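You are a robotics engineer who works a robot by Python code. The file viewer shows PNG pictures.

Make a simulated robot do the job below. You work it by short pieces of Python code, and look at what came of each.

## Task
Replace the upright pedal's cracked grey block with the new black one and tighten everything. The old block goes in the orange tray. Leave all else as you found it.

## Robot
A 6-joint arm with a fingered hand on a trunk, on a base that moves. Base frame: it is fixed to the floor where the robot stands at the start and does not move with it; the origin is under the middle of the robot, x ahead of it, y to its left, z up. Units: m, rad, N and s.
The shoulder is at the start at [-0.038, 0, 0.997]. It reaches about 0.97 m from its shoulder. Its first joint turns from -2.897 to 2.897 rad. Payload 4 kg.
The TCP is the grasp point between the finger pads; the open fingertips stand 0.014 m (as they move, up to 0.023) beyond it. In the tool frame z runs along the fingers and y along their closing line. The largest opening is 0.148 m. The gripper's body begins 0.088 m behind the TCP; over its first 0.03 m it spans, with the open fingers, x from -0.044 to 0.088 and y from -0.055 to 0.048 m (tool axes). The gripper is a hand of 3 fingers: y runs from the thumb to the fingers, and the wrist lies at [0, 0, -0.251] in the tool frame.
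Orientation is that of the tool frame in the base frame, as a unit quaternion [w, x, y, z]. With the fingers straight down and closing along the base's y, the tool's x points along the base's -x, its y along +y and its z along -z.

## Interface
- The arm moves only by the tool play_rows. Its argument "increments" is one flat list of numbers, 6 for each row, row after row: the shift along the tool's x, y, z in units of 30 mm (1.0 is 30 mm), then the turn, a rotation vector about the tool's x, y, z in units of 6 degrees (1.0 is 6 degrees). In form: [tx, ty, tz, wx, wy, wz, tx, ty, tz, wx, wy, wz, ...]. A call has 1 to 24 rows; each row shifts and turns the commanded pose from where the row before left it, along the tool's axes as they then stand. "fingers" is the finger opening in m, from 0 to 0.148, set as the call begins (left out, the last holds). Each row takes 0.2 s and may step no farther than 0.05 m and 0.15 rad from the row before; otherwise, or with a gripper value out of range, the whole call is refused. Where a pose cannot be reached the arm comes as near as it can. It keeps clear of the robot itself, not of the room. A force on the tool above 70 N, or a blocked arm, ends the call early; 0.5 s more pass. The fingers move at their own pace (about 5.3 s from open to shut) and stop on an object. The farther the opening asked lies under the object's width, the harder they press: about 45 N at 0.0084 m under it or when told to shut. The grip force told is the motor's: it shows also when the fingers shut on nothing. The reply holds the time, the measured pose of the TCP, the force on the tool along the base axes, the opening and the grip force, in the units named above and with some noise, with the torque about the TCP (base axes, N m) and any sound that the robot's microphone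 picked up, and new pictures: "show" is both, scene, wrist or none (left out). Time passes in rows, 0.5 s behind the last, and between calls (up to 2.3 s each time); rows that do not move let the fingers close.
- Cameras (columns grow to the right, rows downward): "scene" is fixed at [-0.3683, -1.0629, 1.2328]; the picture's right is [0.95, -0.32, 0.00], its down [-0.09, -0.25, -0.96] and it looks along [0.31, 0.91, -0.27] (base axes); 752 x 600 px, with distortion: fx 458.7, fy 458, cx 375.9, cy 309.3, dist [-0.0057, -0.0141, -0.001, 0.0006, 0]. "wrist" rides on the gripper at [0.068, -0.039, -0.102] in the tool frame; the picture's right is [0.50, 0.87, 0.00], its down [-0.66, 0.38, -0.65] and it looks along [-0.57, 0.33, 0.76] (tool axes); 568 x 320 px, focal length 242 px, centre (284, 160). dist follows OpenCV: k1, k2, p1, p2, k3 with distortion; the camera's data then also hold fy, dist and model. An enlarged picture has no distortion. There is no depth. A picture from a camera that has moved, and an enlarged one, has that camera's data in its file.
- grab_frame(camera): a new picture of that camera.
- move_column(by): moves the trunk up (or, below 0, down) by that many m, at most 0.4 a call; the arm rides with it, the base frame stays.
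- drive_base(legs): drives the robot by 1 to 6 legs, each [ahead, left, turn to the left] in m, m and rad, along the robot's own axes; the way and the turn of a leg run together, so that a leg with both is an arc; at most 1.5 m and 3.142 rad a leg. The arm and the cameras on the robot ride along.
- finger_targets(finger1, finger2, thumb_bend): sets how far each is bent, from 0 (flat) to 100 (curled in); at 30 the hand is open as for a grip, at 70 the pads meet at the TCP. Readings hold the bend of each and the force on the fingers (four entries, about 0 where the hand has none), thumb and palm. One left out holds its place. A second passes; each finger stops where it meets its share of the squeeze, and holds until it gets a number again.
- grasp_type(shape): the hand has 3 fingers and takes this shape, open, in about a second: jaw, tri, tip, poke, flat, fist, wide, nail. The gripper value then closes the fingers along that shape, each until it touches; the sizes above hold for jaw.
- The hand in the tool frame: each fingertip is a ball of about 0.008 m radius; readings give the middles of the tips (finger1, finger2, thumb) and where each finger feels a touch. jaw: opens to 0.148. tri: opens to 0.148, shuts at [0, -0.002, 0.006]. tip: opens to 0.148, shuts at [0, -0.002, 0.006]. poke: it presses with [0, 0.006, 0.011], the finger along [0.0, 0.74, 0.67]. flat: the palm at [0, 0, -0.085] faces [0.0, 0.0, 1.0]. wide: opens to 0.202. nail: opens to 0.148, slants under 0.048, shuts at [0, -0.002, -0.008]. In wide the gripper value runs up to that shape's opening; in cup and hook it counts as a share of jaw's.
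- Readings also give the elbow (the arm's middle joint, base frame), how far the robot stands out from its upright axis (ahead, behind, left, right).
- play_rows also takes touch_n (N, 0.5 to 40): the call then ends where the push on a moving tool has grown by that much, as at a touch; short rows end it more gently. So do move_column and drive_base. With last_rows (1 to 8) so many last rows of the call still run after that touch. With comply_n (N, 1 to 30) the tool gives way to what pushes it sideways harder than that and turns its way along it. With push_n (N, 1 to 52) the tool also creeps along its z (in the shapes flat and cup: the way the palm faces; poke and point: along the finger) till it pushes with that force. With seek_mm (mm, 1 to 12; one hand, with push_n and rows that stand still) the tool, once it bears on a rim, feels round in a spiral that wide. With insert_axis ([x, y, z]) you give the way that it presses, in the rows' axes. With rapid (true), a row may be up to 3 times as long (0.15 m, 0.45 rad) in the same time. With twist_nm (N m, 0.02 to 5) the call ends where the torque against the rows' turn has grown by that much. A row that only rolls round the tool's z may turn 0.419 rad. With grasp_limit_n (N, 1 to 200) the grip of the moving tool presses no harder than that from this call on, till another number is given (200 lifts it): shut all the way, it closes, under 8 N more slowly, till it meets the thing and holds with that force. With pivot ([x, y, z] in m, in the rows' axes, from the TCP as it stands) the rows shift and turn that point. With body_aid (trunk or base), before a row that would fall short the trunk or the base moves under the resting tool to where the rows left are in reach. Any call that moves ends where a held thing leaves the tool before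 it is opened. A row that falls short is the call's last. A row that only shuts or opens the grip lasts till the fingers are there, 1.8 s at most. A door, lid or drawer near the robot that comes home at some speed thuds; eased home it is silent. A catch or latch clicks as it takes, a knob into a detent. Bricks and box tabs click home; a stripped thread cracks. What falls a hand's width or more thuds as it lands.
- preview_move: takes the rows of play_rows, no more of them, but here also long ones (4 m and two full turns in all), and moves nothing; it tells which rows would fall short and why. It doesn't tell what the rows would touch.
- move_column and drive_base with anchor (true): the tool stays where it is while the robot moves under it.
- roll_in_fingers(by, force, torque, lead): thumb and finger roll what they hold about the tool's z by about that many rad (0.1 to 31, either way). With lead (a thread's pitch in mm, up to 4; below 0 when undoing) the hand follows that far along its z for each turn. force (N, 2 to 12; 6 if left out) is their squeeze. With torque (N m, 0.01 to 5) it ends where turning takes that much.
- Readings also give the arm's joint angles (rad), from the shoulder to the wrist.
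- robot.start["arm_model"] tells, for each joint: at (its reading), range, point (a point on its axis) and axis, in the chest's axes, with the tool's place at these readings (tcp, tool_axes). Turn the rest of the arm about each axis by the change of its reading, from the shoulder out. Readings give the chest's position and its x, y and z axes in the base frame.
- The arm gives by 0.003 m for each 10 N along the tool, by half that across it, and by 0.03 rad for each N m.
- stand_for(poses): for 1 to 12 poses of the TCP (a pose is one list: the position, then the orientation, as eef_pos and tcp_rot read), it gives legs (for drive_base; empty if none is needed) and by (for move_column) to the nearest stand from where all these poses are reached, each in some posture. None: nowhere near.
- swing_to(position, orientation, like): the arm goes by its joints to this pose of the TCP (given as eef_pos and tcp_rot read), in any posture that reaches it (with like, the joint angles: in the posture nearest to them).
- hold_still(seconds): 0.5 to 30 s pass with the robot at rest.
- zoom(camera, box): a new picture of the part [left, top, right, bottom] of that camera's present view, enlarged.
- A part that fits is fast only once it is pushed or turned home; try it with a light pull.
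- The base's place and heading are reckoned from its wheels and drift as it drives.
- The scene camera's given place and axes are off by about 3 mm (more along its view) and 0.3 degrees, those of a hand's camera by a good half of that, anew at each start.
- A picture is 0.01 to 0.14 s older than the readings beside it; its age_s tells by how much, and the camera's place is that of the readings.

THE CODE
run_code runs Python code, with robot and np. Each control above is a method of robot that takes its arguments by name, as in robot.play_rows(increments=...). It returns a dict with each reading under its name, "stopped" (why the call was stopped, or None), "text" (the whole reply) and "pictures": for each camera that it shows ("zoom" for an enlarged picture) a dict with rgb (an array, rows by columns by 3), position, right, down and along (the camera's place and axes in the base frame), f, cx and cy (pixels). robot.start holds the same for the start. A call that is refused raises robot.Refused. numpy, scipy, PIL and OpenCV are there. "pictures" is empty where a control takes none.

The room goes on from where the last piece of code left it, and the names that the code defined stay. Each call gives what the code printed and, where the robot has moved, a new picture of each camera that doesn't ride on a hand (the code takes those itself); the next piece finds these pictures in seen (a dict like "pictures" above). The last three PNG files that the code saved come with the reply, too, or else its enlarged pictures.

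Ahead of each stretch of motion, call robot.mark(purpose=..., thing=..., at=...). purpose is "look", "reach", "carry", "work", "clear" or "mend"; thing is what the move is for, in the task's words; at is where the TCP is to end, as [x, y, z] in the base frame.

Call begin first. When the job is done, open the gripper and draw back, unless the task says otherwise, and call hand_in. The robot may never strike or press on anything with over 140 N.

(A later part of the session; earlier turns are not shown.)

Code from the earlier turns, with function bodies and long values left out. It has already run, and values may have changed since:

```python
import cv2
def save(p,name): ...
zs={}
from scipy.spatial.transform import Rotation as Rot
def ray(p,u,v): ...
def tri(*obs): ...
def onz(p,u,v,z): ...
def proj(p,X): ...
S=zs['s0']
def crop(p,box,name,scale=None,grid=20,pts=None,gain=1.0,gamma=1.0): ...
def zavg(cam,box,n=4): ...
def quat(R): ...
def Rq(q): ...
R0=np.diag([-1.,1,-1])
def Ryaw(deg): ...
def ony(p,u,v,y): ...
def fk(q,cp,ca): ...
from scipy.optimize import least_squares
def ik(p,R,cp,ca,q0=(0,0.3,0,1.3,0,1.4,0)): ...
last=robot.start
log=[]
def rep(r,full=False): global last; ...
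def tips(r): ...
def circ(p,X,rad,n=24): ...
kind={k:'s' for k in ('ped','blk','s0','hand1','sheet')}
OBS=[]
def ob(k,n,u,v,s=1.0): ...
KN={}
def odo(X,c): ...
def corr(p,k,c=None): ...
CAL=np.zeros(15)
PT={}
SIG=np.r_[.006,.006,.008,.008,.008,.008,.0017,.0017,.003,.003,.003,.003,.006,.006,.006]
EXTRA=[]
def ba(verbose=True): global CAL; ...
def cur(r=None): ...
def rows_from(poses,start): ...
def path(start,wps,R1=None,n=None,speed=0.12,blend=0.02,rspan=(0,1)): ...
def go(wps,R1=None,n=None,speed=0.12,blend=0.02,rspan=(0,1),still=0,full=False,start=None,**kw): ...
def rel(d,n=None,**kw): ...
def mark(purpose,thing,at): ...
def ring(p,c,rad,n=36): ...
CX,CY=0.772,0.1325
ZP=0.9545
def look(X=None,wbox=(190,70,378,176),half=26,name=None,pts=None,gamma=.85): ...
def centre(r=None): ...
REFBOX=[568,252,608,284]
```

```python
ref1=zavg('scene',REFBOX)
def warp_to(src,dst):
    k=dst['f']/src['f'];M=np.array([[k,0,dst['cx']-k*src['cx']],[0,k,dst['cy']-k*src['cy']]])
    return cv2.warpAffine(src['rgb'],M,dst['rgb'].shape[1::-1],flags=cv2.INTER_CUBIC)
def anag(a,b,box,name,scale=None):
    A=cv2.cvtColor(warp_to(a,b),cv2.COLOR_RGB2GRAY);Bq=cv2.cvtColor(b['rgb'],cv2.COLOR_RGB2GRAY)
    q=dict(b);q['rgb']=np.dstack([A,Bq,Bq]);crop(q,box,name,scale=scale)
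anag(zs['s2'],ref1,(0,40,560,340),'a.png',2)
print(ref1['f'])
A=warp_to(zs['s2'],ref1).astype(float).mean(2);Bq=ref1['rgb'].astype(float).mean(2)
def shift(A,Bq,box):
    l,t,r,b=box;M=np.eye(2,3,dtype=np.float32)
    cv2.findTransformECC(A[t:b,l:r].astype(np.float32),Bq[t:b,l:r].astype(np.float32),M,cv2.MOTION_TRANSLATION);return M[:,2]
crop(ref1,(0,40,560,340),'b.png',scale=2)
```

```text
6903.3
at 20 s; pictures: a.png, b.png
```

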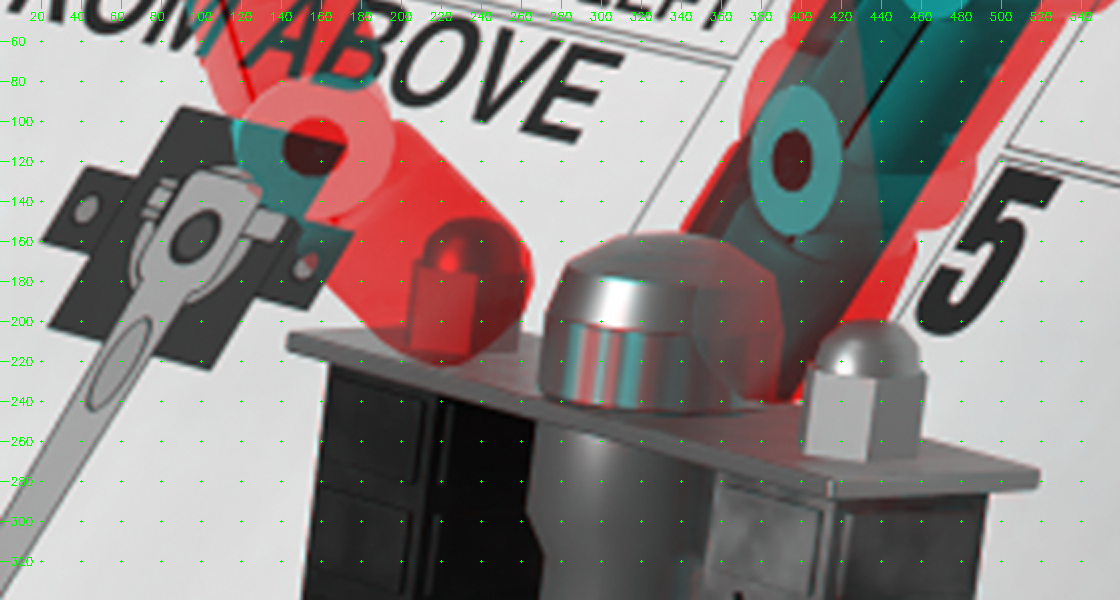

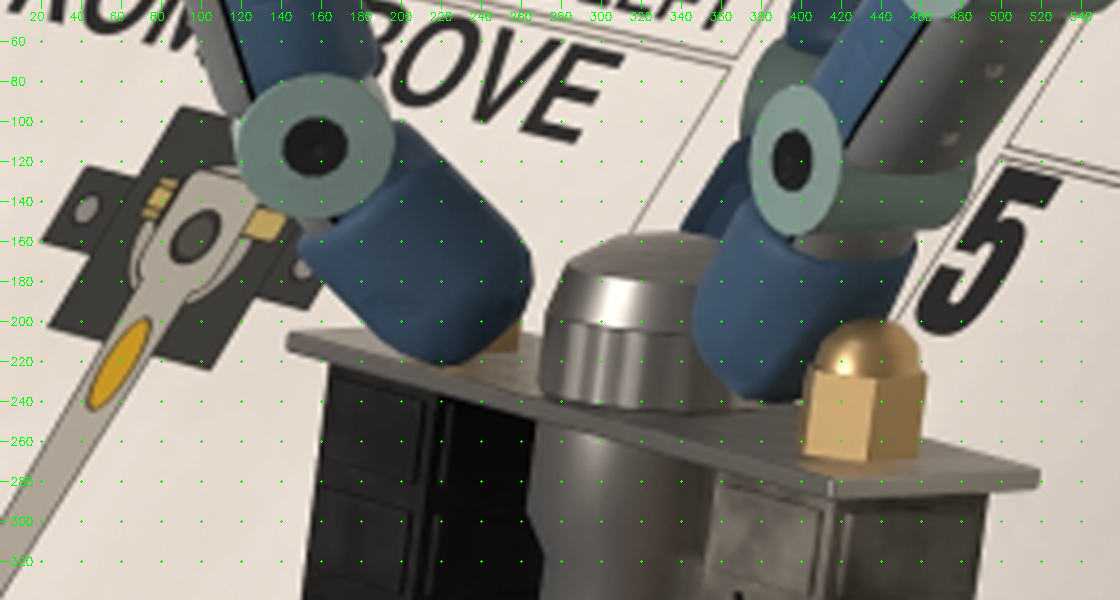

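```python
def q7(): return last['joint angles'][6]
def spin(to,dz=0.0,hop=0.0,dxy=(0,0),step=0.41,pre=0,still=0,full=False,**kw):
    # roll about the tool's z till joint 7 reads `to`; dz up (m) spread evenly; hop lifts in between
    a=to-q7();n=max(2,int(np.ceil(abs(a)/step+0.8)))
    v=np.ones(n);v[0]=v[-1]=0.6;v/=v.sum();s=np.r_[0,np.cumsum(v)]
    h=np.ones(n+1)*hop;h[0]=h[-1]=0
    z=dz*s+h;p,R=cur();dt=R.T@np.array([dxy[0],dxy[1],0]);inc=[0.]*6*pre
    for i in range(n):
        d=Rot.from_euler('z',-a*s[i]).apply(dt*v[i])
        inc+=[d[0]/0.03,d[1]/0.03,-(z[i+1]-z[i])/0.03,0,0,np.degrees(a*v[i])/6]
    inc+=[0.]*6*still
    r=rep(robot.play_rows(increments=[float(x) for x in inc],**kw),full);print('   q7',q7());return r
def grip(w,n=1,**kw): return rep(robot.play_rows(increments=[0.]*6*n,fingers=w,**kw))
_rep=rep
def rep(r,full=False):
    global last
    last=r;log.append({k:v for k,v in r.items() if k!='pictures'})
    if full: print(r['text']);return r
    R=Rq(r['tcp_rot']);e=Rot.from_matrix(R@R0.T).as_euler('ZYX',degrees=True)
    ex={k:v for k,v in r.items() if k not in robot.start and not k.startswith('joints allow')}
    print('t',r['time_s'],'pos',r['eef_pos'],'yaw',round(e[0],1),'z',R[:2,2].round(3),'F',r['contact_force'],'M',r['moment'],'w',r['grip_width'],'gf',r['grip_force'],'ff',[r['finger forces'][i] for i in (0,1,4)],'stop',r['stopped'],ex)
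    return r
mark('work',"unscrew the pedal's cap",[0.772,0.134,0.973])
spin(2.8,dz=-0.001,hop=0.0025)
if last['stopped'] is None:
    grip(0.0,grasp_limit_n=12);centre()
```

```text
Traceback (most recent call last):
  File "code20", line 25, in <module>
    spin(2.8,dz=-0.001,hop=0.0025)
    ~~~~^^^^^^^^^^^^^^^^^^^^^^^^^^
  File "code20", line 13, in spin
    r=rep(robot.play_rows(increments=[float(x) for x in inc],**kw),full);print('   q7',q7());return r
          ~~~~~~~~~~~~~~~^^^^^^^^^^^^^^^^^^^^^^^^^^^^^^^^^^^^^^^^^
Refused: row 1 steps farther than a row can; nothing moved
at 20 s; pictures: scene
```

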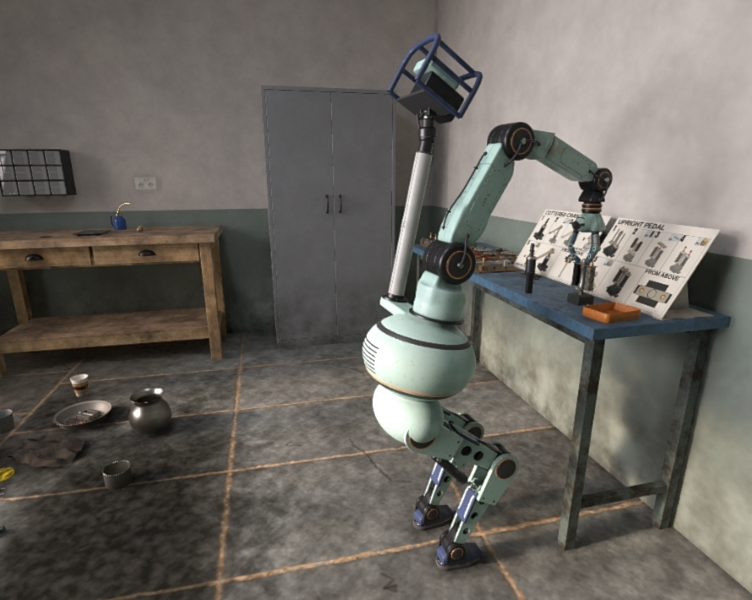

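```python
def spin(to,dz=0.0,hop=0.0,dxy=(0,0),step=0.415,pre=0,still=0,full=False,f0=0.5,**kw):
    a=to-q7();sg=np.sign(a)
    if abs(a)<=0.29: turns=[a/2,a/2]
    else:
        m=int(np.ceil((abs(a)-0.29)/step));turns=[sg*0.145]+[(a-sg*0.29)/m]*m+[sg*0.145]
    p,R=cur();dt=R.T@np.array([dxy[0],dxy[1],0]);inc=[0.]*6*pre
    for i,t in enumerate(turns):
        d=[dt[0],dt[1],-(hop+dz*f0)] if i==0 else [0,0,hop-dz*(1-f0)] if i==len(turns)-1 else [0,0,0]
        inc+=[d[0]/0.03,d[1]/0.03,d[2]/0.03,0,0,np.degrees(t)/6]
    inc+=[0.]*6*still
    r=rep(robot.play_rows(increments=[float(x) for x in inc],**kw),full);print('   q7',q7());return r
mark('work',"unscrew the pedal's cap",[0.772,0.134,0.973])
spin(2.8,dz=-0.001,hop=0.003)
if last['stopped'] is None:
    grip(0.0,grasp_limit_n=12);centre()
```

```text
t 22.4 pos [0.7723, 0.1342, 0.9726] yaw 112.2 z [ 0.008 -0.003] F [2.0, 1.4, 2.3] M [-0.08, -0.02, 0.08] w 0.0282 gf 0.0 ff [5.1, 0.0, 0.0] stop None {'touch': [[0.0244, 0.0127, 0.0052], None, None]}
   q7 2.805
t 23.6 pos [0.7717, 0.1343, 0.972] yaw 112.0 z [0.007 0.003] F [0.3, 0.0, 2.6] M [-0.02, -0.03, -0.01] w 0.0206 gf 11.9 ff [9.7, 10.1, 9.3] stop None {'mean force': [1.4, 1.8, 3.52], 'touch': [[0.0106, 0.0052, 0.0059], [-0.0095, 0.0052, 0.0071], [0.0002, -0.0109, 0.0075]]}
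tips [[0.0148, 0.0069, 0.0043], [-0.014, 0.0084, 0.005], [-0.0002, -0.016, 0.005]] centre(tool) [0.     0.0002] rad 0.0162 world [0.7715 0.1342 0.9672]
at 24 s; pictures: scene
```

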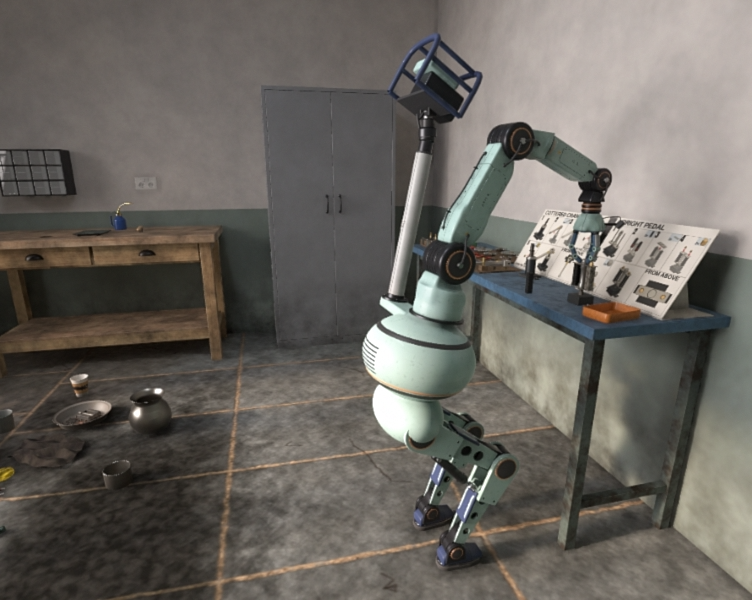

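```python
spin(-2.9,dz=0.0008,still=2);centre()
ref1=zavg('scene',REFBOX);anag(zs['s2'],ref1,(0,40,560,340),'a.png',2);crop(ref1,(0,40,560,340),'b.png',scale=2)
w=zavg('wrist',(190,70,378,176));zs['v6w']=w;kind['v6w']='w';crop(w,(0,0,568,320),'c.png',scale=2)
```

```text
t 27.3 pos [0.7726, 0.1348, 0.9729] yaw 79.1 z [0.007 0.004] F [0.0, 1.5, 1.2] M [0.05, -0.05, -0.07] w 0.0207 gf 12.1 ff [10.3, 9.8, 9.7] stop None {'mean force': [0.49, 0.52, 2.41], 'touch': [[0.0104, 0.0041, 0.0049], [-0.0089, 0.0063, 0.007], [0.0004, -0.0106, 0.0069]]}
   q7 -2.908
tips [[0.0148, 0.0069, 0.0043], [-0.014, 0.0084, 0.005], [-0.0002, -0.016, 0.005]] centre(tool) [0.     0.0002] rad 0.0162 world [0.7724 0.1348 0.9681]
at 27 s; pictures: scene, a.png, b.png, c.png
```

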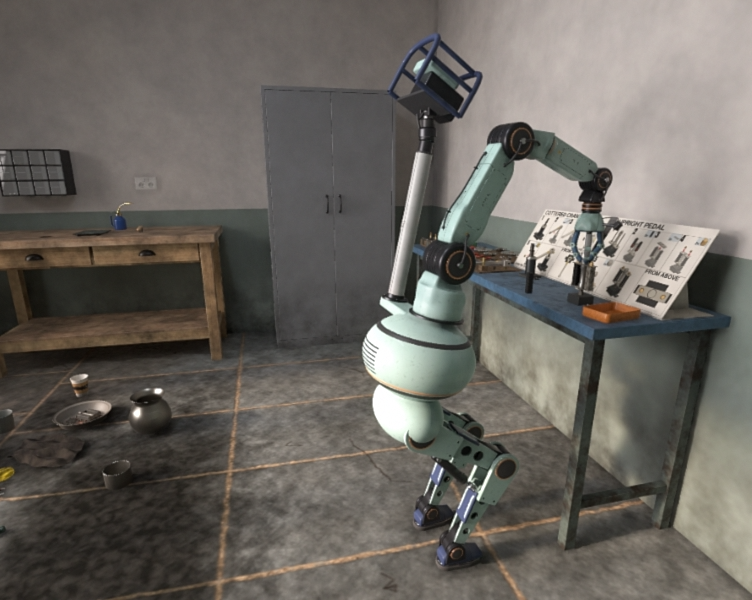

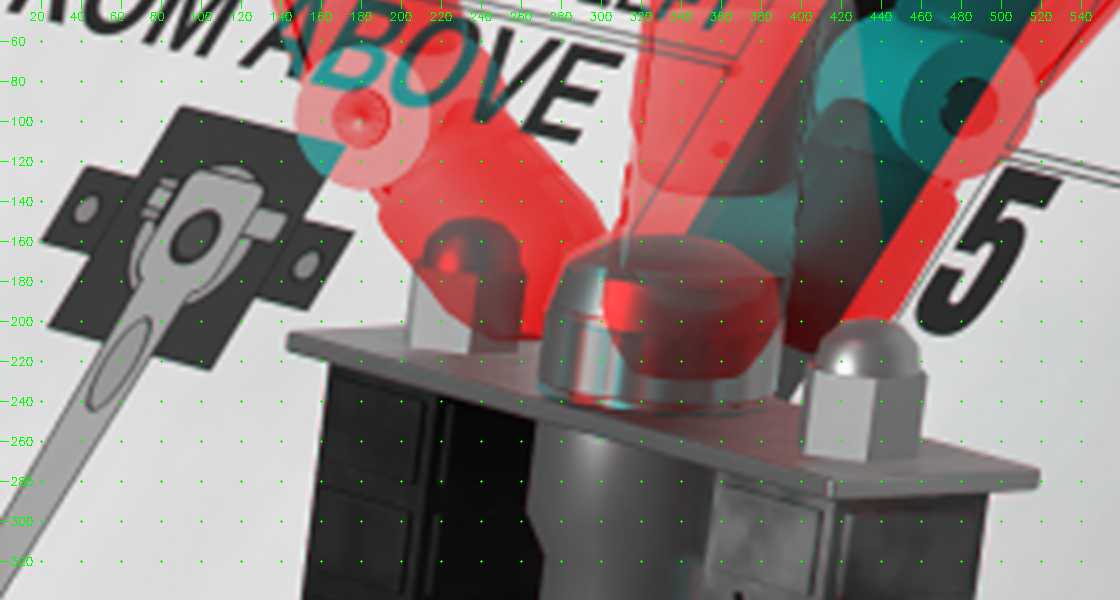

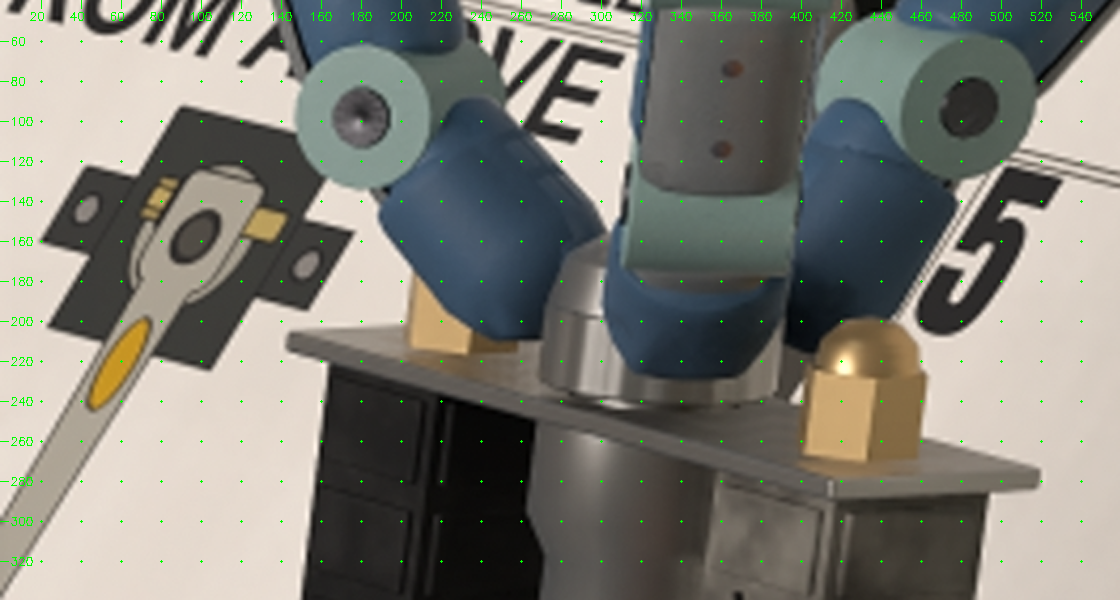

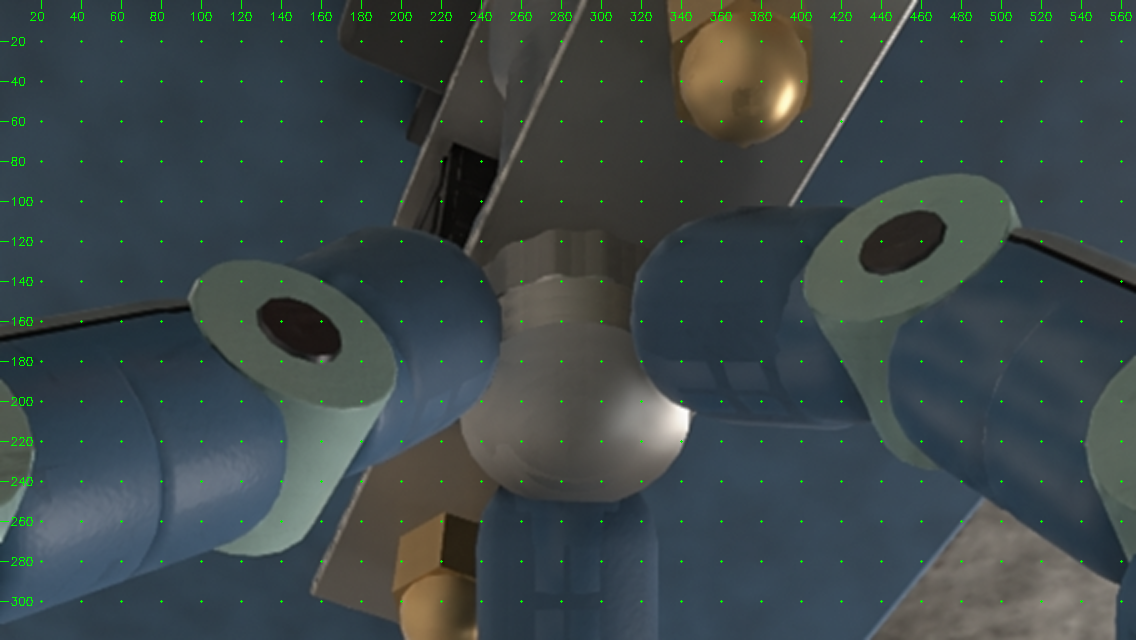

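```python
r=rel([0,0,0.0025],n=2,still=3);centre()
ref1=zavg('scene',REFBOX);crop(ref1,(130,120,530,320),'b.png',scale=2)
```

```text
t 28.8 pos [0.7723, 0.1341, 0.9738] yaw 78.8 z [0.007 0.004] F [2.0, 0.1, -0.8] M [0.02, -0.09, 0.0] w 0.0201 gf 11.9 ff [7.6, 7.6, 8.9] stop None {'mean force': [1.96, -0.29, -1.27], 'touch': [[0.0113, 0.0038, 0.0058], [-0.0089, 0.0057, 0.0071], [0.0001, -0.0112, 0.0061]]}
tips [[0.0162, 0.0053, 0.0038], [-0.0133, 0.008, 0.0059], [-0.0002, -0.016, 0.005]] centre(tool) [0.0009 0.0002] rad 0.0162 world [0.772  0.1333 0.9689]
at 29 s; pictures: scene, b.png
```

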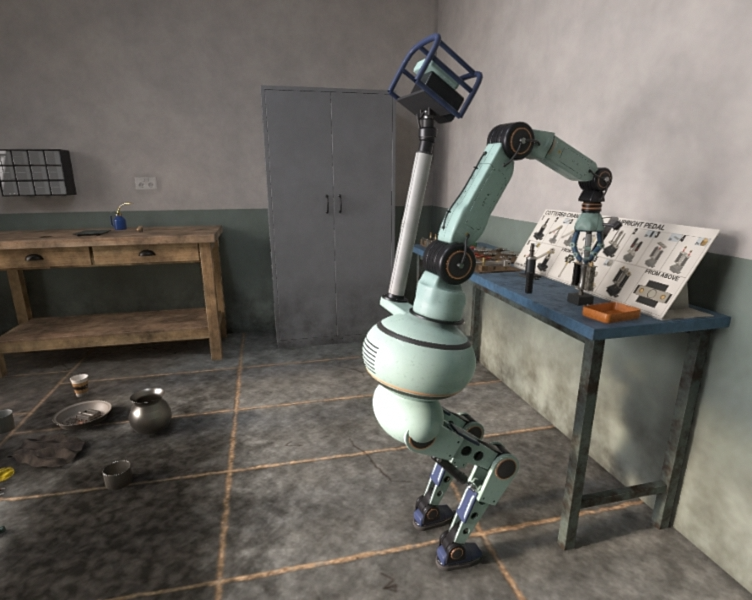

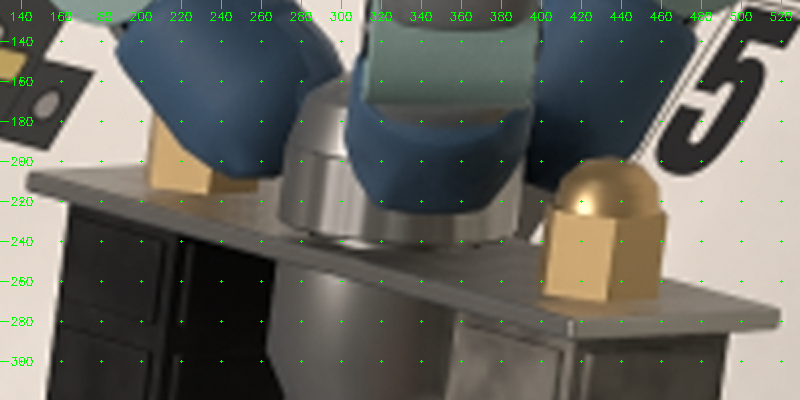

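```python
grip(0.026)
spin(2.3,dz=-0.0035,hop=0.002,f0=0)
grip(0.0,grasp_limit_n=12);centre()
spin(-2.9,dz=0.004,f0=0.25,still=3);centre()
ref1=zavg('scene',REFBOX);crop(ref1,(130,120,530,320),'b.png',scale=2)
```

```text
t 29.9 pos [0.7717, 0.1337, 0.9746] yaw 78.9 z [0.007 0.004] F [-0.1, 0.1, 0.0] M [-0.05, 0.01, -0.02] w 0.0262 gf 0.1 ff [0.0, 0.0, 0.0] stop None {'mean force': [0.58, -0.15, -0.34]}
t 33.3 pos [0.7727, 0.1347, 0.9711] yaw 141.1 z [ 0.005 -0.004] F [-0.1, 0.4, -0.4] M [-0.02, 0.02, 0.05] w 0.0267 gf 0.0 ff [0.1, 0.1, 0.0] stop None {}
   q7 2.3
t 34.3 pos [0.7721, 0.1341, 0.9697] yaw 141.1 z [ 0.005 -0.004] F [0.3, 0.4, -0.1] M [0.02, -0.03, 0.02] w 0.0184 gf 8.7 ff [8.7, 7.9, 8.4] stop None {'mean force': [0.3, 0.19, 0.14], 'touch': [[0.0109, 0.0058, 0.0059], [-0.0101, 0.006, 0.006], [0.0008, -0.0109, 0.005]]}
tips [[0.0143, 0.0082, 0.0055], [-0.0156, 0.0084, 0.0055], [0.0006, -0.0164, 0.006]] centre(tool) [-0.0007  0.0004] rad 0.0169 world [0.7713 0.1342 0.964 ]
t 37.8 pos [0.7727, 0.1338, 0.9727] yaw 79.3 z [0. 0.] F [2.0, -1.6, -2.3] M [-0.01, 0.02, -0.04] w 0.0176 gf 11.8 ff [11.6, 9.4, 10.5] stop None {'mean force': [2.29, -1.82, -1.88], 'touch': [[0.0107, 0.0048, 0.0065], [-0.0101, 0.0064, 0.0071], [0.0, -0.0116, 0.0071]]}
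   q7 -2.908
tips [[0.0145, 0.0068, 0.0065], [-0.0137, 0.0093, 0.0043], [-0.0002, -0.0164, 0.0057]] centre(tool) [-0.0003 -0.0001] rad 0.0163 world [0.7728 0.1341 0.9672]
at 38 s; pictures: scene, b.png
```

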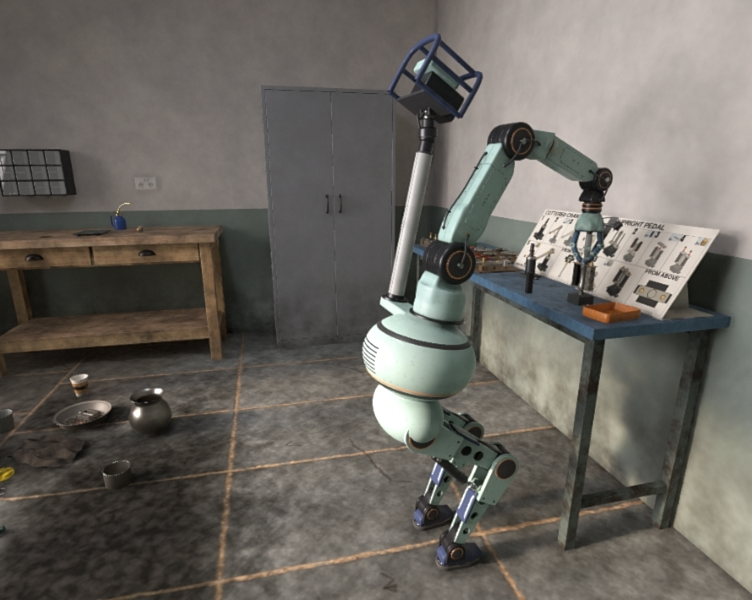

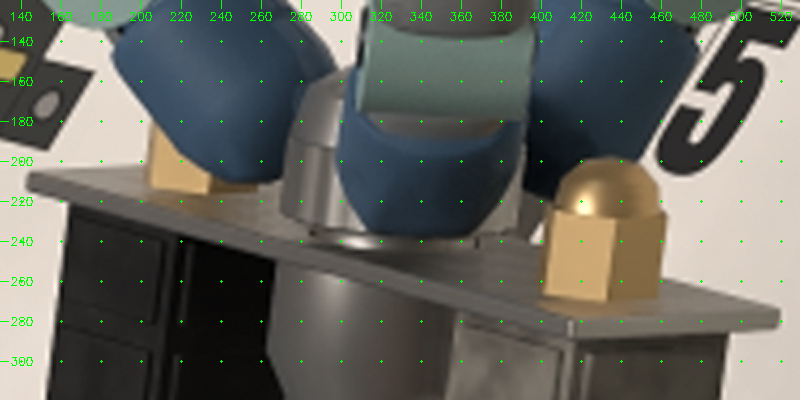

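```python
def capstroke():
    grip(0.026)
    spin(2.3,dz=-0.003,hop=0.002,f0=0)
    grip(0.0,grasp_limit_n=12);centre()
    spin(-2.9,dz=0.004,f0=0.25,still=3);centre()
capstroke()
ref1=zavg('scene',REFBOX);crop(ref1,(130,120,530,320),'b.png',scale=2)
```

```text
t 38.8 pos [0.7725, 0.1349, 0.9755] yaw 79.0 z [0.002 0.001] F [-1.4, -0.1, -0.7] M [0.02, 0.01, 0.01] w 0.0249 gf 0.1 ff [0.0, 0.0, 0.1] stop None {'mean force': [0.79, -0.35, -0.25]}
t 42.0 pos [0.7717, 0.1334, 0.9724] yaw 140.6 z [0.004 0.001] F [0.0, -0.3, 0.1] M [0.01, 0.0, -0.01] w 0.0256 gf 0.0 ff [0.0, 0.0, 0.0] stop None {}
   q7 2.307
t 43.1 pos [0.7717, 0.1333, 0.9725] yaw 140.8 z [ 0.006 -0.   ] F [0.9, -1.2, 0.1] M [0.02, -0.03, -0.02] w 0.0185 gf 8.3 ff [10.5, 10.0, 10.9] stop None {'mean force': [0.38, -0.23, 0.0], 'touch': [[0.0114, 0.0058, 0.008], [-0.0093, 0.0061, 0.0071], [0.0003, -0.0105, 0.0072]]}
tips [[0.0144, 0.0091, 0.006], [-0.0149, 0.0077, 0.0061], [0.0004, -0.0157, 0.006]] centre(tool) [0.0001 0.0008] rad 0.0165 world [0.7713 0.1326 0.9665]
t 46.6 pos [0.7725, 0.1328, 0.9736] yaw 79.3 z [-0.001  0.002] F [0.1, 0.7, -2.7] M [-0.01, -0.02, -0.06] w 0.0181 gf 11.8 ff [10.3, 8.8, 10.6] stop None {'mean force': [0.2, -0.22, -3.16], 'touch': [[0.0106, 0.0054, 0.0077], [-0.0108, 0.0062, 0.0072], [-0.0005, -0.0115, 0.0068]]}
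   q7 -2.908
tips [[0.0151, 0.0076, 0.0055], [-0.014, 0.008, 0.005], [0.0004, -0.0174, 0.0067]] centre(tool) [ 0.0004 -0.0006] rad 0.0168 world [0.773  0.1323 0.9679]
at 47 s; pictures: scene, b.png
```

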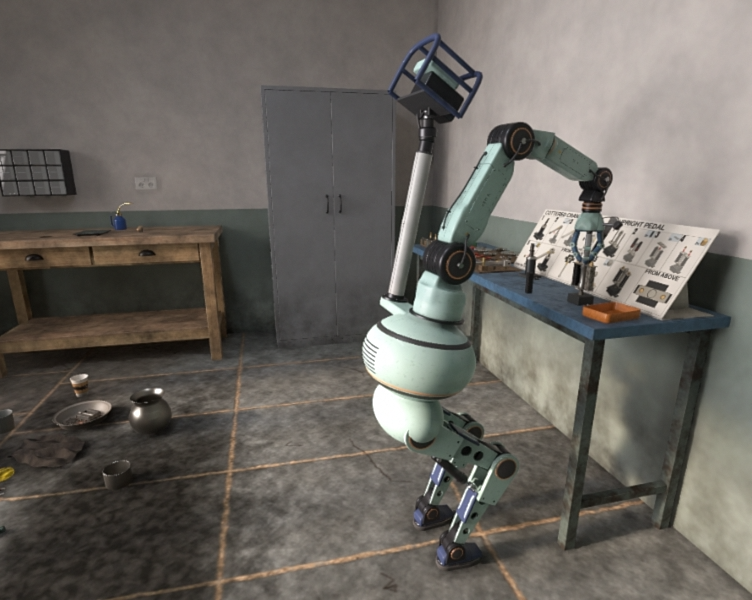

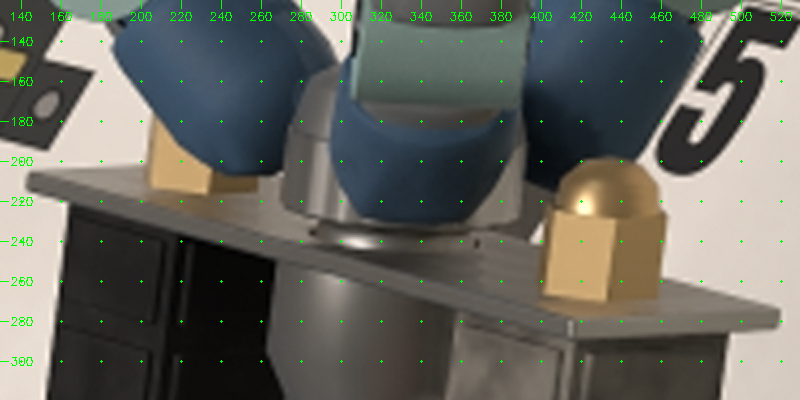

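```python
capstroke()
ref1=zavg('scene',REFBOX);crop(ref1,(130,120,530,320),'b.png',scale=2)
```

```text
t 47.6 pos [0.7731, 0.1327, 0.976] yaw 79.1 z [0.002 0.001] F [0.3, -0.1, -0.2] M [0.04, 0.02, 0.0] w 0.025 gf 0.1 ff [0.0, 0.0, 0.1] stop None {'mean force': [-0.23, 0.06, -1.09]}
t 50.8 pos [0.7721, 0.1334, 0.975] yaw 140.7 z [ 0. -0.] F [-0.8, 0.4, 0.0] M [-0.01, -0.02, 0.02] w 0.0252 gf 0.0 ff [0.0, 0.0, 0.1] stop None {}
   q7 2.304
t 51.9 pos [0.7719, 0.1336, 0.975] yaw 140.7 z [0.001 0.002] F [-1.8, 1.7, -1.1] M [0.06, -0.01, -0.01] w 0.0194 gf 8.4 ff [8.5, 9.8, 9.8] stop None {'mean force': [-0.08, 0.65, 0.63], 'touch': [[0.0088, 0.0061, 0.0055], [-0.0099, 0.0056, 0.0063], [0.0, -0.0105, 0.0077]]}
tips [[0.0153, 0.0078, 0.0052], [-0.014, 0.0077, 0.0054], [-0.0003, -0.0164, 0.0053]] centre(tool) [0.0007 0.0001] rad 0.0165 world [0.7724 0.1331 0.9697]
t 55.4 pos [0.7716, 0.1325, 0.9767] yaw 78.9 z [0.004 0.001] F [1.1, -0.7, -0.5] M [-0.01, -0.02, -0.03] w 0.0184 gf 8.3 ff [7.0, 7.4, 7.3] stop None {'mean force': [1.22, -0.69, 0.18], 'touch': [[0.0101, 0.0056, 0.0069], [-0.0089, 0.0062, 0.0069], [0.0003, -0.0111, 0.0086]]}
   q7 -2.899
tips [[0.0153, 0.0078, 0.0052], [-0.014, 0.0077, 0.0054], [-0.0004, -0.0166, 0.006]] centre(tool) [ 0.0007 -0.    ] rad 0.0166 world [0.7715 0.1318 0.9712]
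at 55 s; pictures: scene, b.png
```

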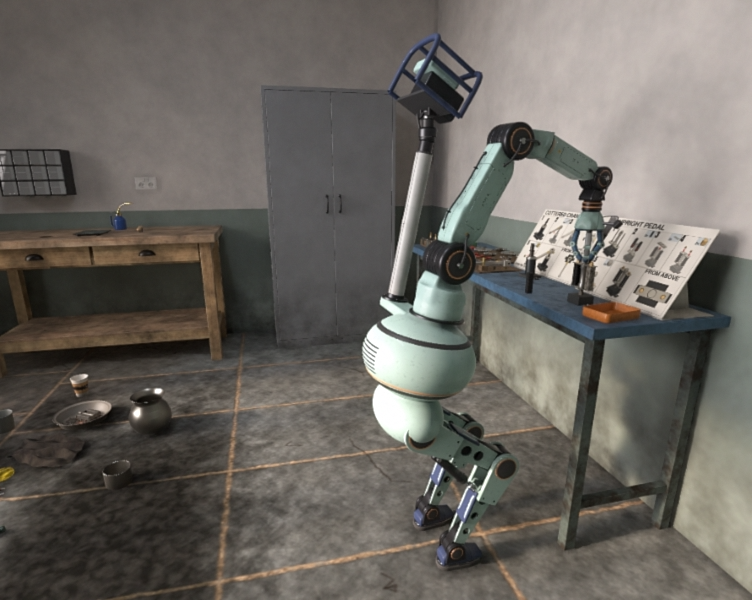

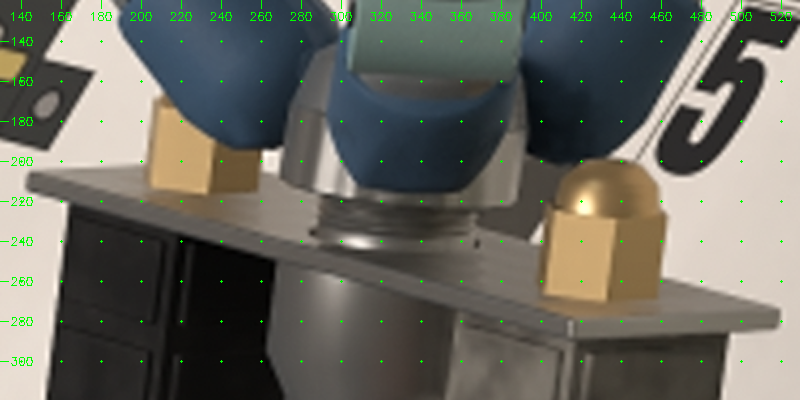

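```python
VE={}
def corr(p,k,c=None,e=None):
    if c is None: c=CAL
    q=dict(p);A=np.array([p['right'],p['down'],p['along']]).T
    d=c[0:6] if k=='s' else c[6:12]
    pos=p['position']+A@d[:3];A=A@Rot.from_rotvec(d[3:]).as_matrix()
    if k=='w0': pos=odo(pos,c);A=Rot.from_euler('z',c[14]).as_matrix()@A
    if e is not None: pos=pos+e[:3];A=Rot.from_rotvec(e[3:]).as_matrix()@A
    q['position']=pos;q['right'],q['down'],q['along']=A.T;return q
def ba(verbose=True):
    global CAL
    names=sorted({o[1] for o in OBS if o[1] not in KN});views=sorted({o[0] for o in OBS if kind[o[0]]=='w'})
    grp={k:('w1' if k.startswith('w1') and len(k)==3 else k) for k in views};gs=sorted(set(grp.values()));N=15+3*len(names)
    for n in names:
        if n not in PT: PT[n]=tri(*[(corr(zs[k],kind[k]),u,v) for k,m,u,v,s in OBS if m==n])[0]
    def f(x):
        c=x[:15];X=dict(zip(names,x[15:N].reshape(-1,3)));E=dict(zip(gs,x[N:].reshape(-1,6)))
        cams={k:corr(zs[k],kind[k],c,E.get(grp.get(k))) for k in {o[0] for o in OBS}}
        r=[]
        for k,n,u,v,s in OBS:
            Y=X[n] if n in X else (odo(KN[n][0],c) if KN[n][1] else KN[n][0])
            r+=list((proj(cams[k],Y)-[u,v])/s)
        for e in EXTRA: r+=list(np.atleast_1d(e(X,c)))
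        return np.r_[r,c/SIG,(x[N:].reshape(-1,6)/[.0005,.0005,.0005,.002,.002,.002]).ravel()]
    s=least_squares(f,np.r_[CAL,np.concatenate([PT[n] for n in names]),np.zeros(6*len(gs))],x_scale=0.001)
    CAL=s.x[:15];PT.update(zip(names,s.x[15:N].reshape(-1,3)));VE.update(zip(gs,s.x[N:].reshape(-1,6)))
    sd=np.sqrt(np.diag(np.linalg.inv(s.jac.T@s.jac)))
    if verbose:
        print('cal',CAL,'\nsd',sd[:15],'rms',np.sqrt(np.mean(s.fun**2)))
        for i,n in enumerate(names): print(n,PT[n],sd[15+3*i:18+3*i])
        for g in gs: print(g,VE[g])
        for i,o in enumerate(OBS):
            if np.abs(s.fun[2*i:2*i+2]).max()>2: print('  big',o,s.fun[2*i:2*i+2])
ob('v4w','nutF',379.5,56,1.5);ob('v4w','pnf',132,297,1.5);ob('v4w','nutN',203.5,310.5,2)
ob('v5w','pnf',70,7,1.5);ob('v5w','pnb',34.5,127.5,1.5);ob('v5w','nutF',428.5,249.5,1.5);ob('v5w','pfb',440.5,281,1.5);ob('w2p','pfb',387.5,79)
ob('v6w','nutN',371,40,1.5);ob('v6w','pfb',156,297,1.5)
EXTRA.append(lambda X,c:(X['pfb'][2]-X['pnf'][2])/0.0002)
ba()
Sc=corr(S,'s');zt=PT['bb1'][2]
print('table',onz(Sc,0,286,zt),onz(Sc,455,497,zt),onz(Sc,752,473,zt),' sheet',onz(Sc,200,198,zt),onz(Sc,560,332,zt))
T=corr(zs['w1t'],'w',e=VE['w1'])
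for a,b in [((207,40),(532,410)),((374,113),(394,364)),((301,297),(575,339)),((156,245),(726,380))]: print(tri((T,*a),(Sc,*b)))
```

```text
cal [ 0.0077  0.0059  0.0032 -0.0053  0.001   0.0041  0.0006  0.0014 -0.0038 -0.0015  0.      0.0001  0.0058  0.0037  0.0008] 
sd [0.0035 0.0024 0.0042 0.0018 0.002  0.0023 0.0004 0.0005 0.0009 0.002  0.0021 0.0025 0.0019 0.0028 0.0033] rms 0.6017393381476862
bb1 [0.6825 0.3    0.8228] [0.0008 0.0011 0.0011]
bb2 [0.7013 0.2972 0.8222] [0.0009 0.0011 0.0011]
bh [0.6934 0.3088 0.8974] [0.0008 0.0012 0.0009]
bt1 [0.6827 0.3001 0.898 ] [0.0008 0.0011 0.0009]
bt2 [0.701  0.2969 0.8978] [0.0008 0.0011 0.0009]
nutF [0.7749 0.1659 0.9636] [0.0003 0.0004 0.0005]
nutN [0.7688 0.1001 0.9636] [0.0003 0.0003 0.0005]
pfb [0.7887 0.1776 0.9542] [0.0004 0.0004 0.0005]
pff [0.7632 0.1799 0.9543] [0.0004 0.0004 0.0005]
pnb [0.7804 0.0864 0.9541] [0.0004 0.0004 0.0005]
pnf [0.7548 0.0889 0.9542] [0.0004 0.0004 0.0005]
scr [0.7685 0.0913 0.8256] [0.0009 0.0008 0.0011]
v3w [-0.     -0.0003  0.0003 -0.0013 -0.0001  0.    ]
v4w [-0.0005 -0.0002 -0.0001 -0.0001  0.001  -0.0007]
v5w [ 0.0011 -0.0007  0.0002 -0.0013 -0.0023 -0.0018]
v6w [ 0.0004 -0.0003 -0.0001 -0.0006 -0.0009 -0.0003]
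w1 [-0.0002 -0.     -0.0001 -0.0001  0.0016  0.0008]
w2p [ 0.0002  0.0006 -0.0001  0.0014 -0.0004  0.0004]
table [0.6478 0.3248 0.8228] [ 0.5997 -0.1119  0.8228] [ 0.7662 -0.1303  0.8228]  sheet [0.948  0.5072 0.8228] [0.8923 0.1159 0.8228]
(array([ 0.681 , -0.0774,  0.8498]), [0.0035, 0.0035])
(array([0.6718, 0.0112, 0.8507]), [0.0007, 0.0007])
(array([0.8037, 0.0232, 0.8493]), [0.0011, 0.0011])
(array([ 0.8117, -0.0696,  0.8505]), [0.0007, 0.0007])
at 55 s; pictures: none, as the robot has not moved
```

```python
ZT=0.8225;CX,CY=0.7719,0.1331;ZP=0.9542
CAPXY=[0.678,0.215]
mark('carry',"the pedal's cap",CAPXY+[ZT+0.017])
r=rel([0,0,0.010],n=2,touch_n=5)
if r['stopped'] is None and r['grip_width']>0.012:
    p=cur()[0]
    r=go([[p[0],p[1],1.012],[0.69,0.205,1.012],CAPXY+[0.95],CAPXY+[ZT+0.027]],Ryaw(-70),n=21,blend=0.03)
s,w=look(name='v7')
z=zavg('scene',REFBOX);zs['nocap']=z;crop(z,(130,120,530,320),'c.png',scale=2)
```

```text
t 56.5 pos [0.7708, 0.1341, 0.9862] yaw 78.7 z [0.003 0.003] F [-0.3, 0.9, 0.9] M [-0.01, 0.0, 0.04] w 0.0066 gf 0.1 ff [0.1, 0.0, 0.4] stop stopped in row 2: the held thing left the tool; the commanded pose is now the measured one {'touch': [None, None, [0.0005, -0.0068, 0.0118]], 'stopped in row 2': 'the held thing left the tool; the commanded pose is now the measured one'}
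at 57 s; pictures: scene, a.png, b.png, c.png
```

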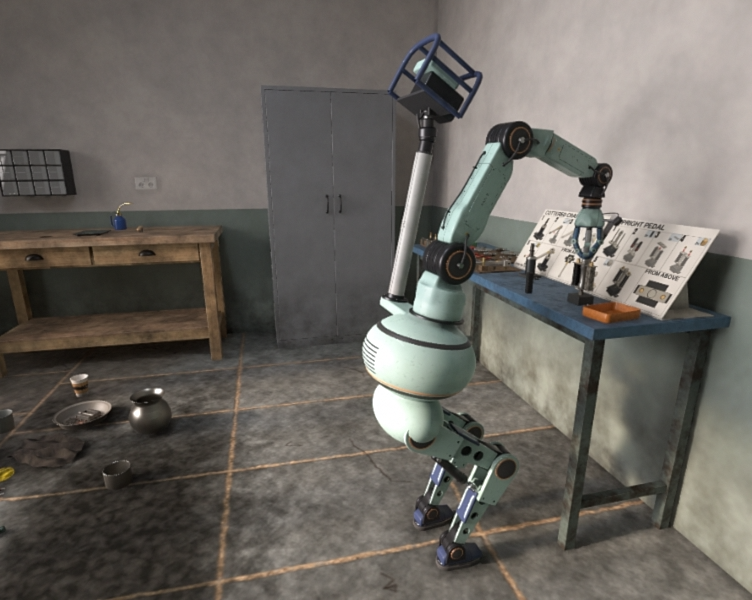

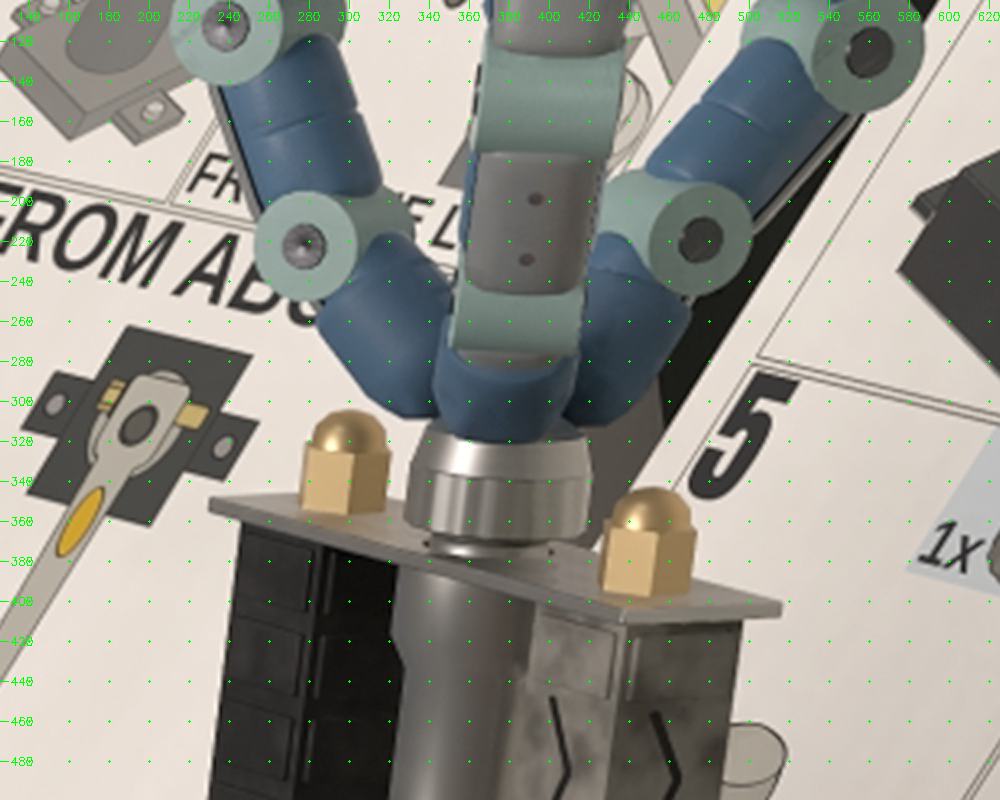

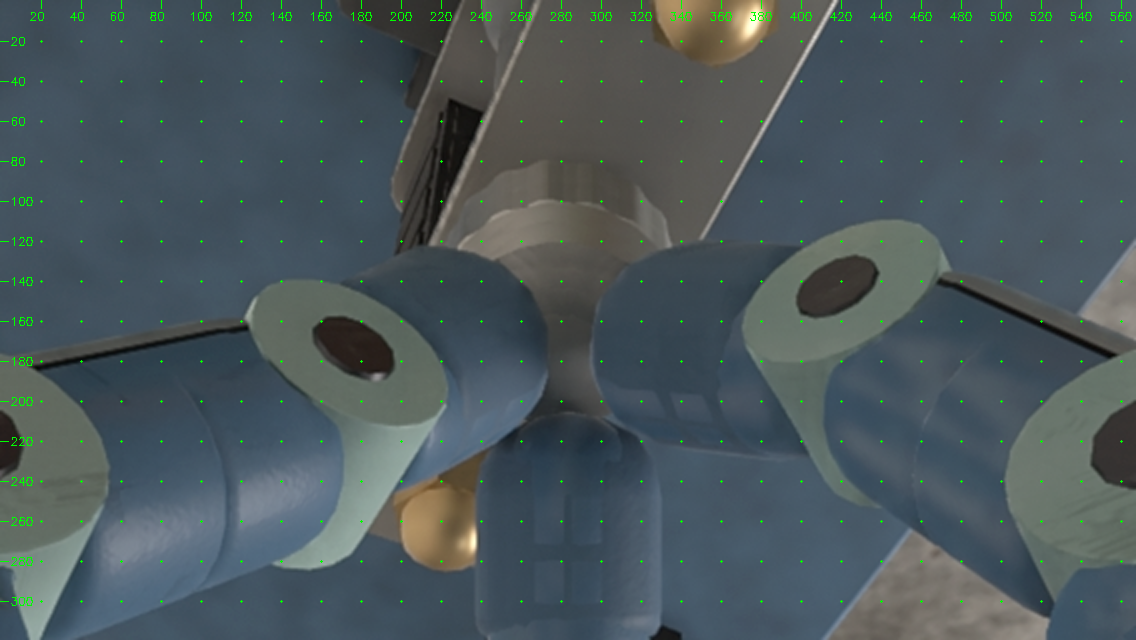

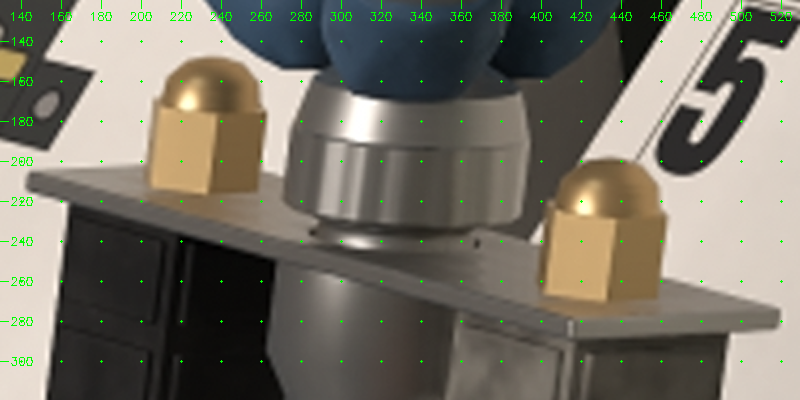

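```python
mark('mend',"the pedal's cap",[CX,CY,0.970])
grip(0.029)
go([CX,CY,0.970],Ryaw(79),n=3,touch_n=4)
z=zavg('scene',REFBOX);crop(z,(130,120,530,320),'c.png',scale=2)
w=zavg('wrist',(190,70,378,176));crop(w,(0,0,568,320),'b.png',scale=2)
```

```text
t 57.6 pos [0.7708, 0.1341, 0.9862] yaw 78.7 z [0.003 0.003] F [-0.6, 0.2, 0.3] M [0.01, -0.03, -0.03] w 0.03 gf 0.0 ff [0.1, 0.0, 0.0] stop None {'mean force': [-0.05, -0.04, 0.65]}
t 58.7 pos [0.7724, 0.1331, 0.9704] yaw 78.7 z [0.002 0.001] F [0.0, -0.5, -0.6] M [0.0, 0.02, 0.01] w 0.03 gf 0.0 ff [0.0, 0.0, 0.0] stop None {}
at 59 s; pictures: scene, c.png, b.png
```

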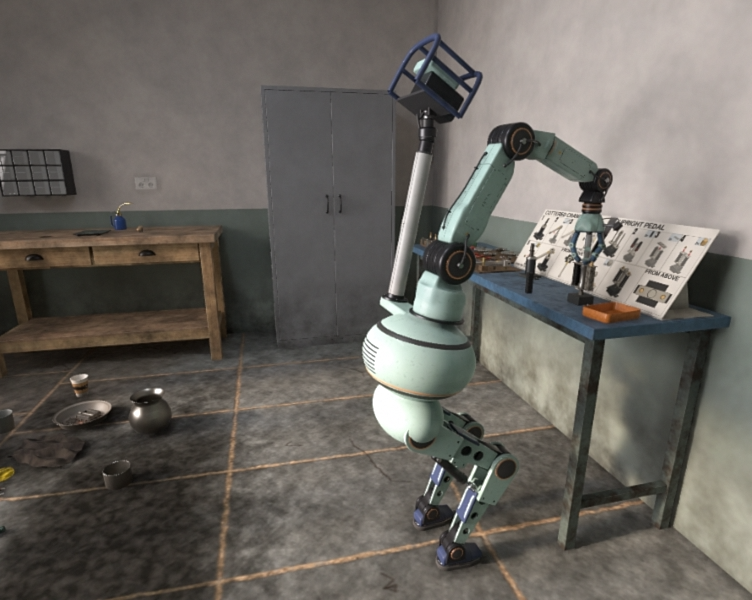

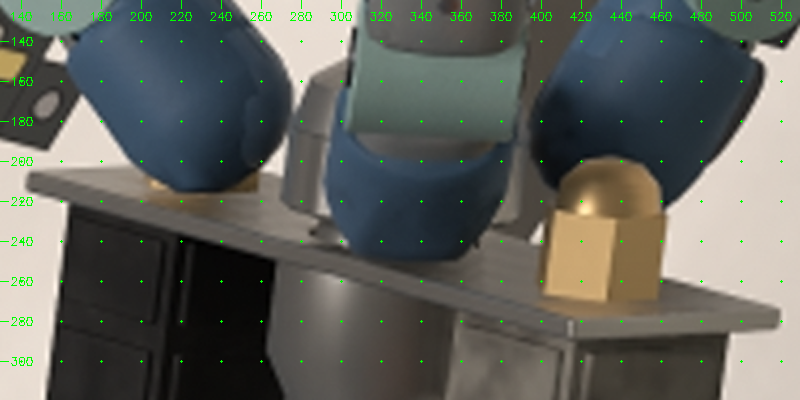

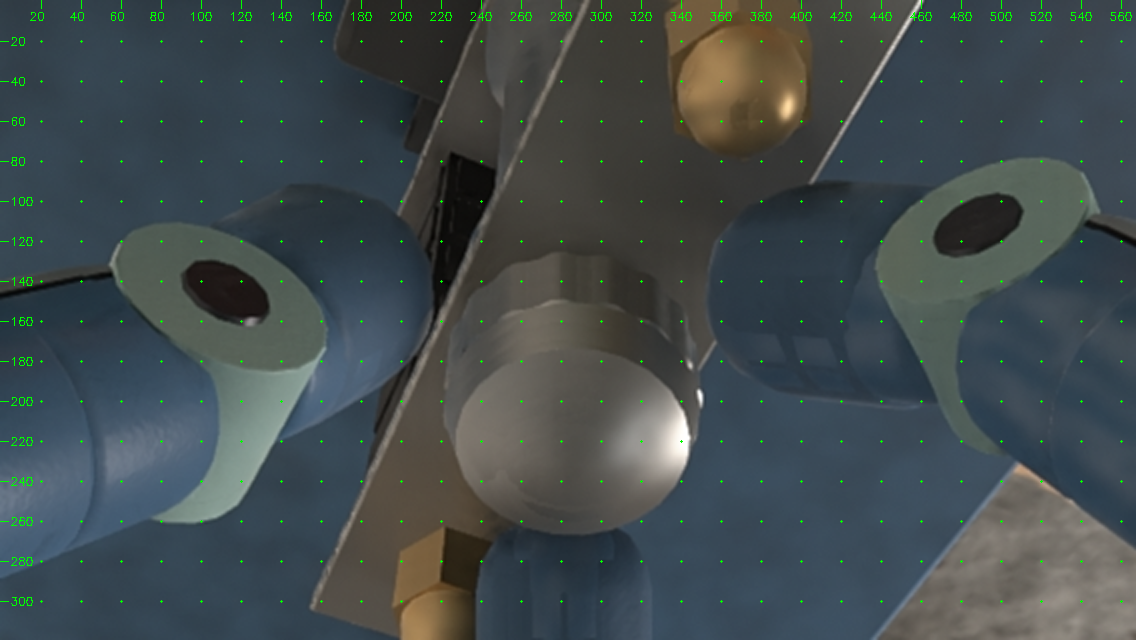

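```python
grip(0.0,grasp_limit_n=12);centre()
mark('carry',"the pedal's cap",CAPXY+[ZT+0.015])
r=rel([0,0,0.012],n=4,touch_n=5);centre()
z=zavg('scene',REFBOX);zs['nocap']=z;crop(z,(130,80,530,320),'c.png',scale=2)
w=zavg('wrist',(190,70,378,176));crop(w,(0,0,568,320),'b.png',scale=2)
```

```text
t 59.8 pos [0.7727, 0.133, 0.9704] yaw 78.7 z [0.003 0.003] F [1.1, -0.8, -0.2] M [0.01, 0.0, -0.01] w 0.019 gf 11.6 ff [8.9, 9.0, 9.9] stop None {'mean force': [-0.07, 0.08, 0.27], 'touch': [[0.0107, 0.0071, 0.0054], [-0.0101, 0.0062, 0.0042], [-0.0008, -0.0111, 0.005]]}
tips [[0.0147, 0.0084, 0.0051], [-0.0148, 0.0099, 0.0053], [-0.0002, -0.0159, 0.0058]] centre(tool) [-0.0005  0.001 ] rad 0.0169 world [0.7718 0.1337 0.965 ]
t 61.0 pos [0.7729, 0.1337, 0.9819] yaw 78.7 z [0.003 0.003] F [0.0, 0.3, 0.2] M [-0.01, -0.01, 0.0] w 0.0197 gf 12.0 ff [10.2, 10.8, 10.8] stop None {'touch': [[0.0102, 0.0071, 0.0043], [-0.01, 0.0064, 0.0039], [-0.0006, -0.0108, 0.0053]]}
tips [[0.0151, 0.009, 0.0051], [-0.0148, 0.0099, 0.0053], [0.0002, -0.0165, 0.0042]] centre(tool) [-0.0001  0.0008] rad 0.0173 world [0.7722 0.134  0.977 ]
at 61 s; pictures: scene, c.png, b.png
```

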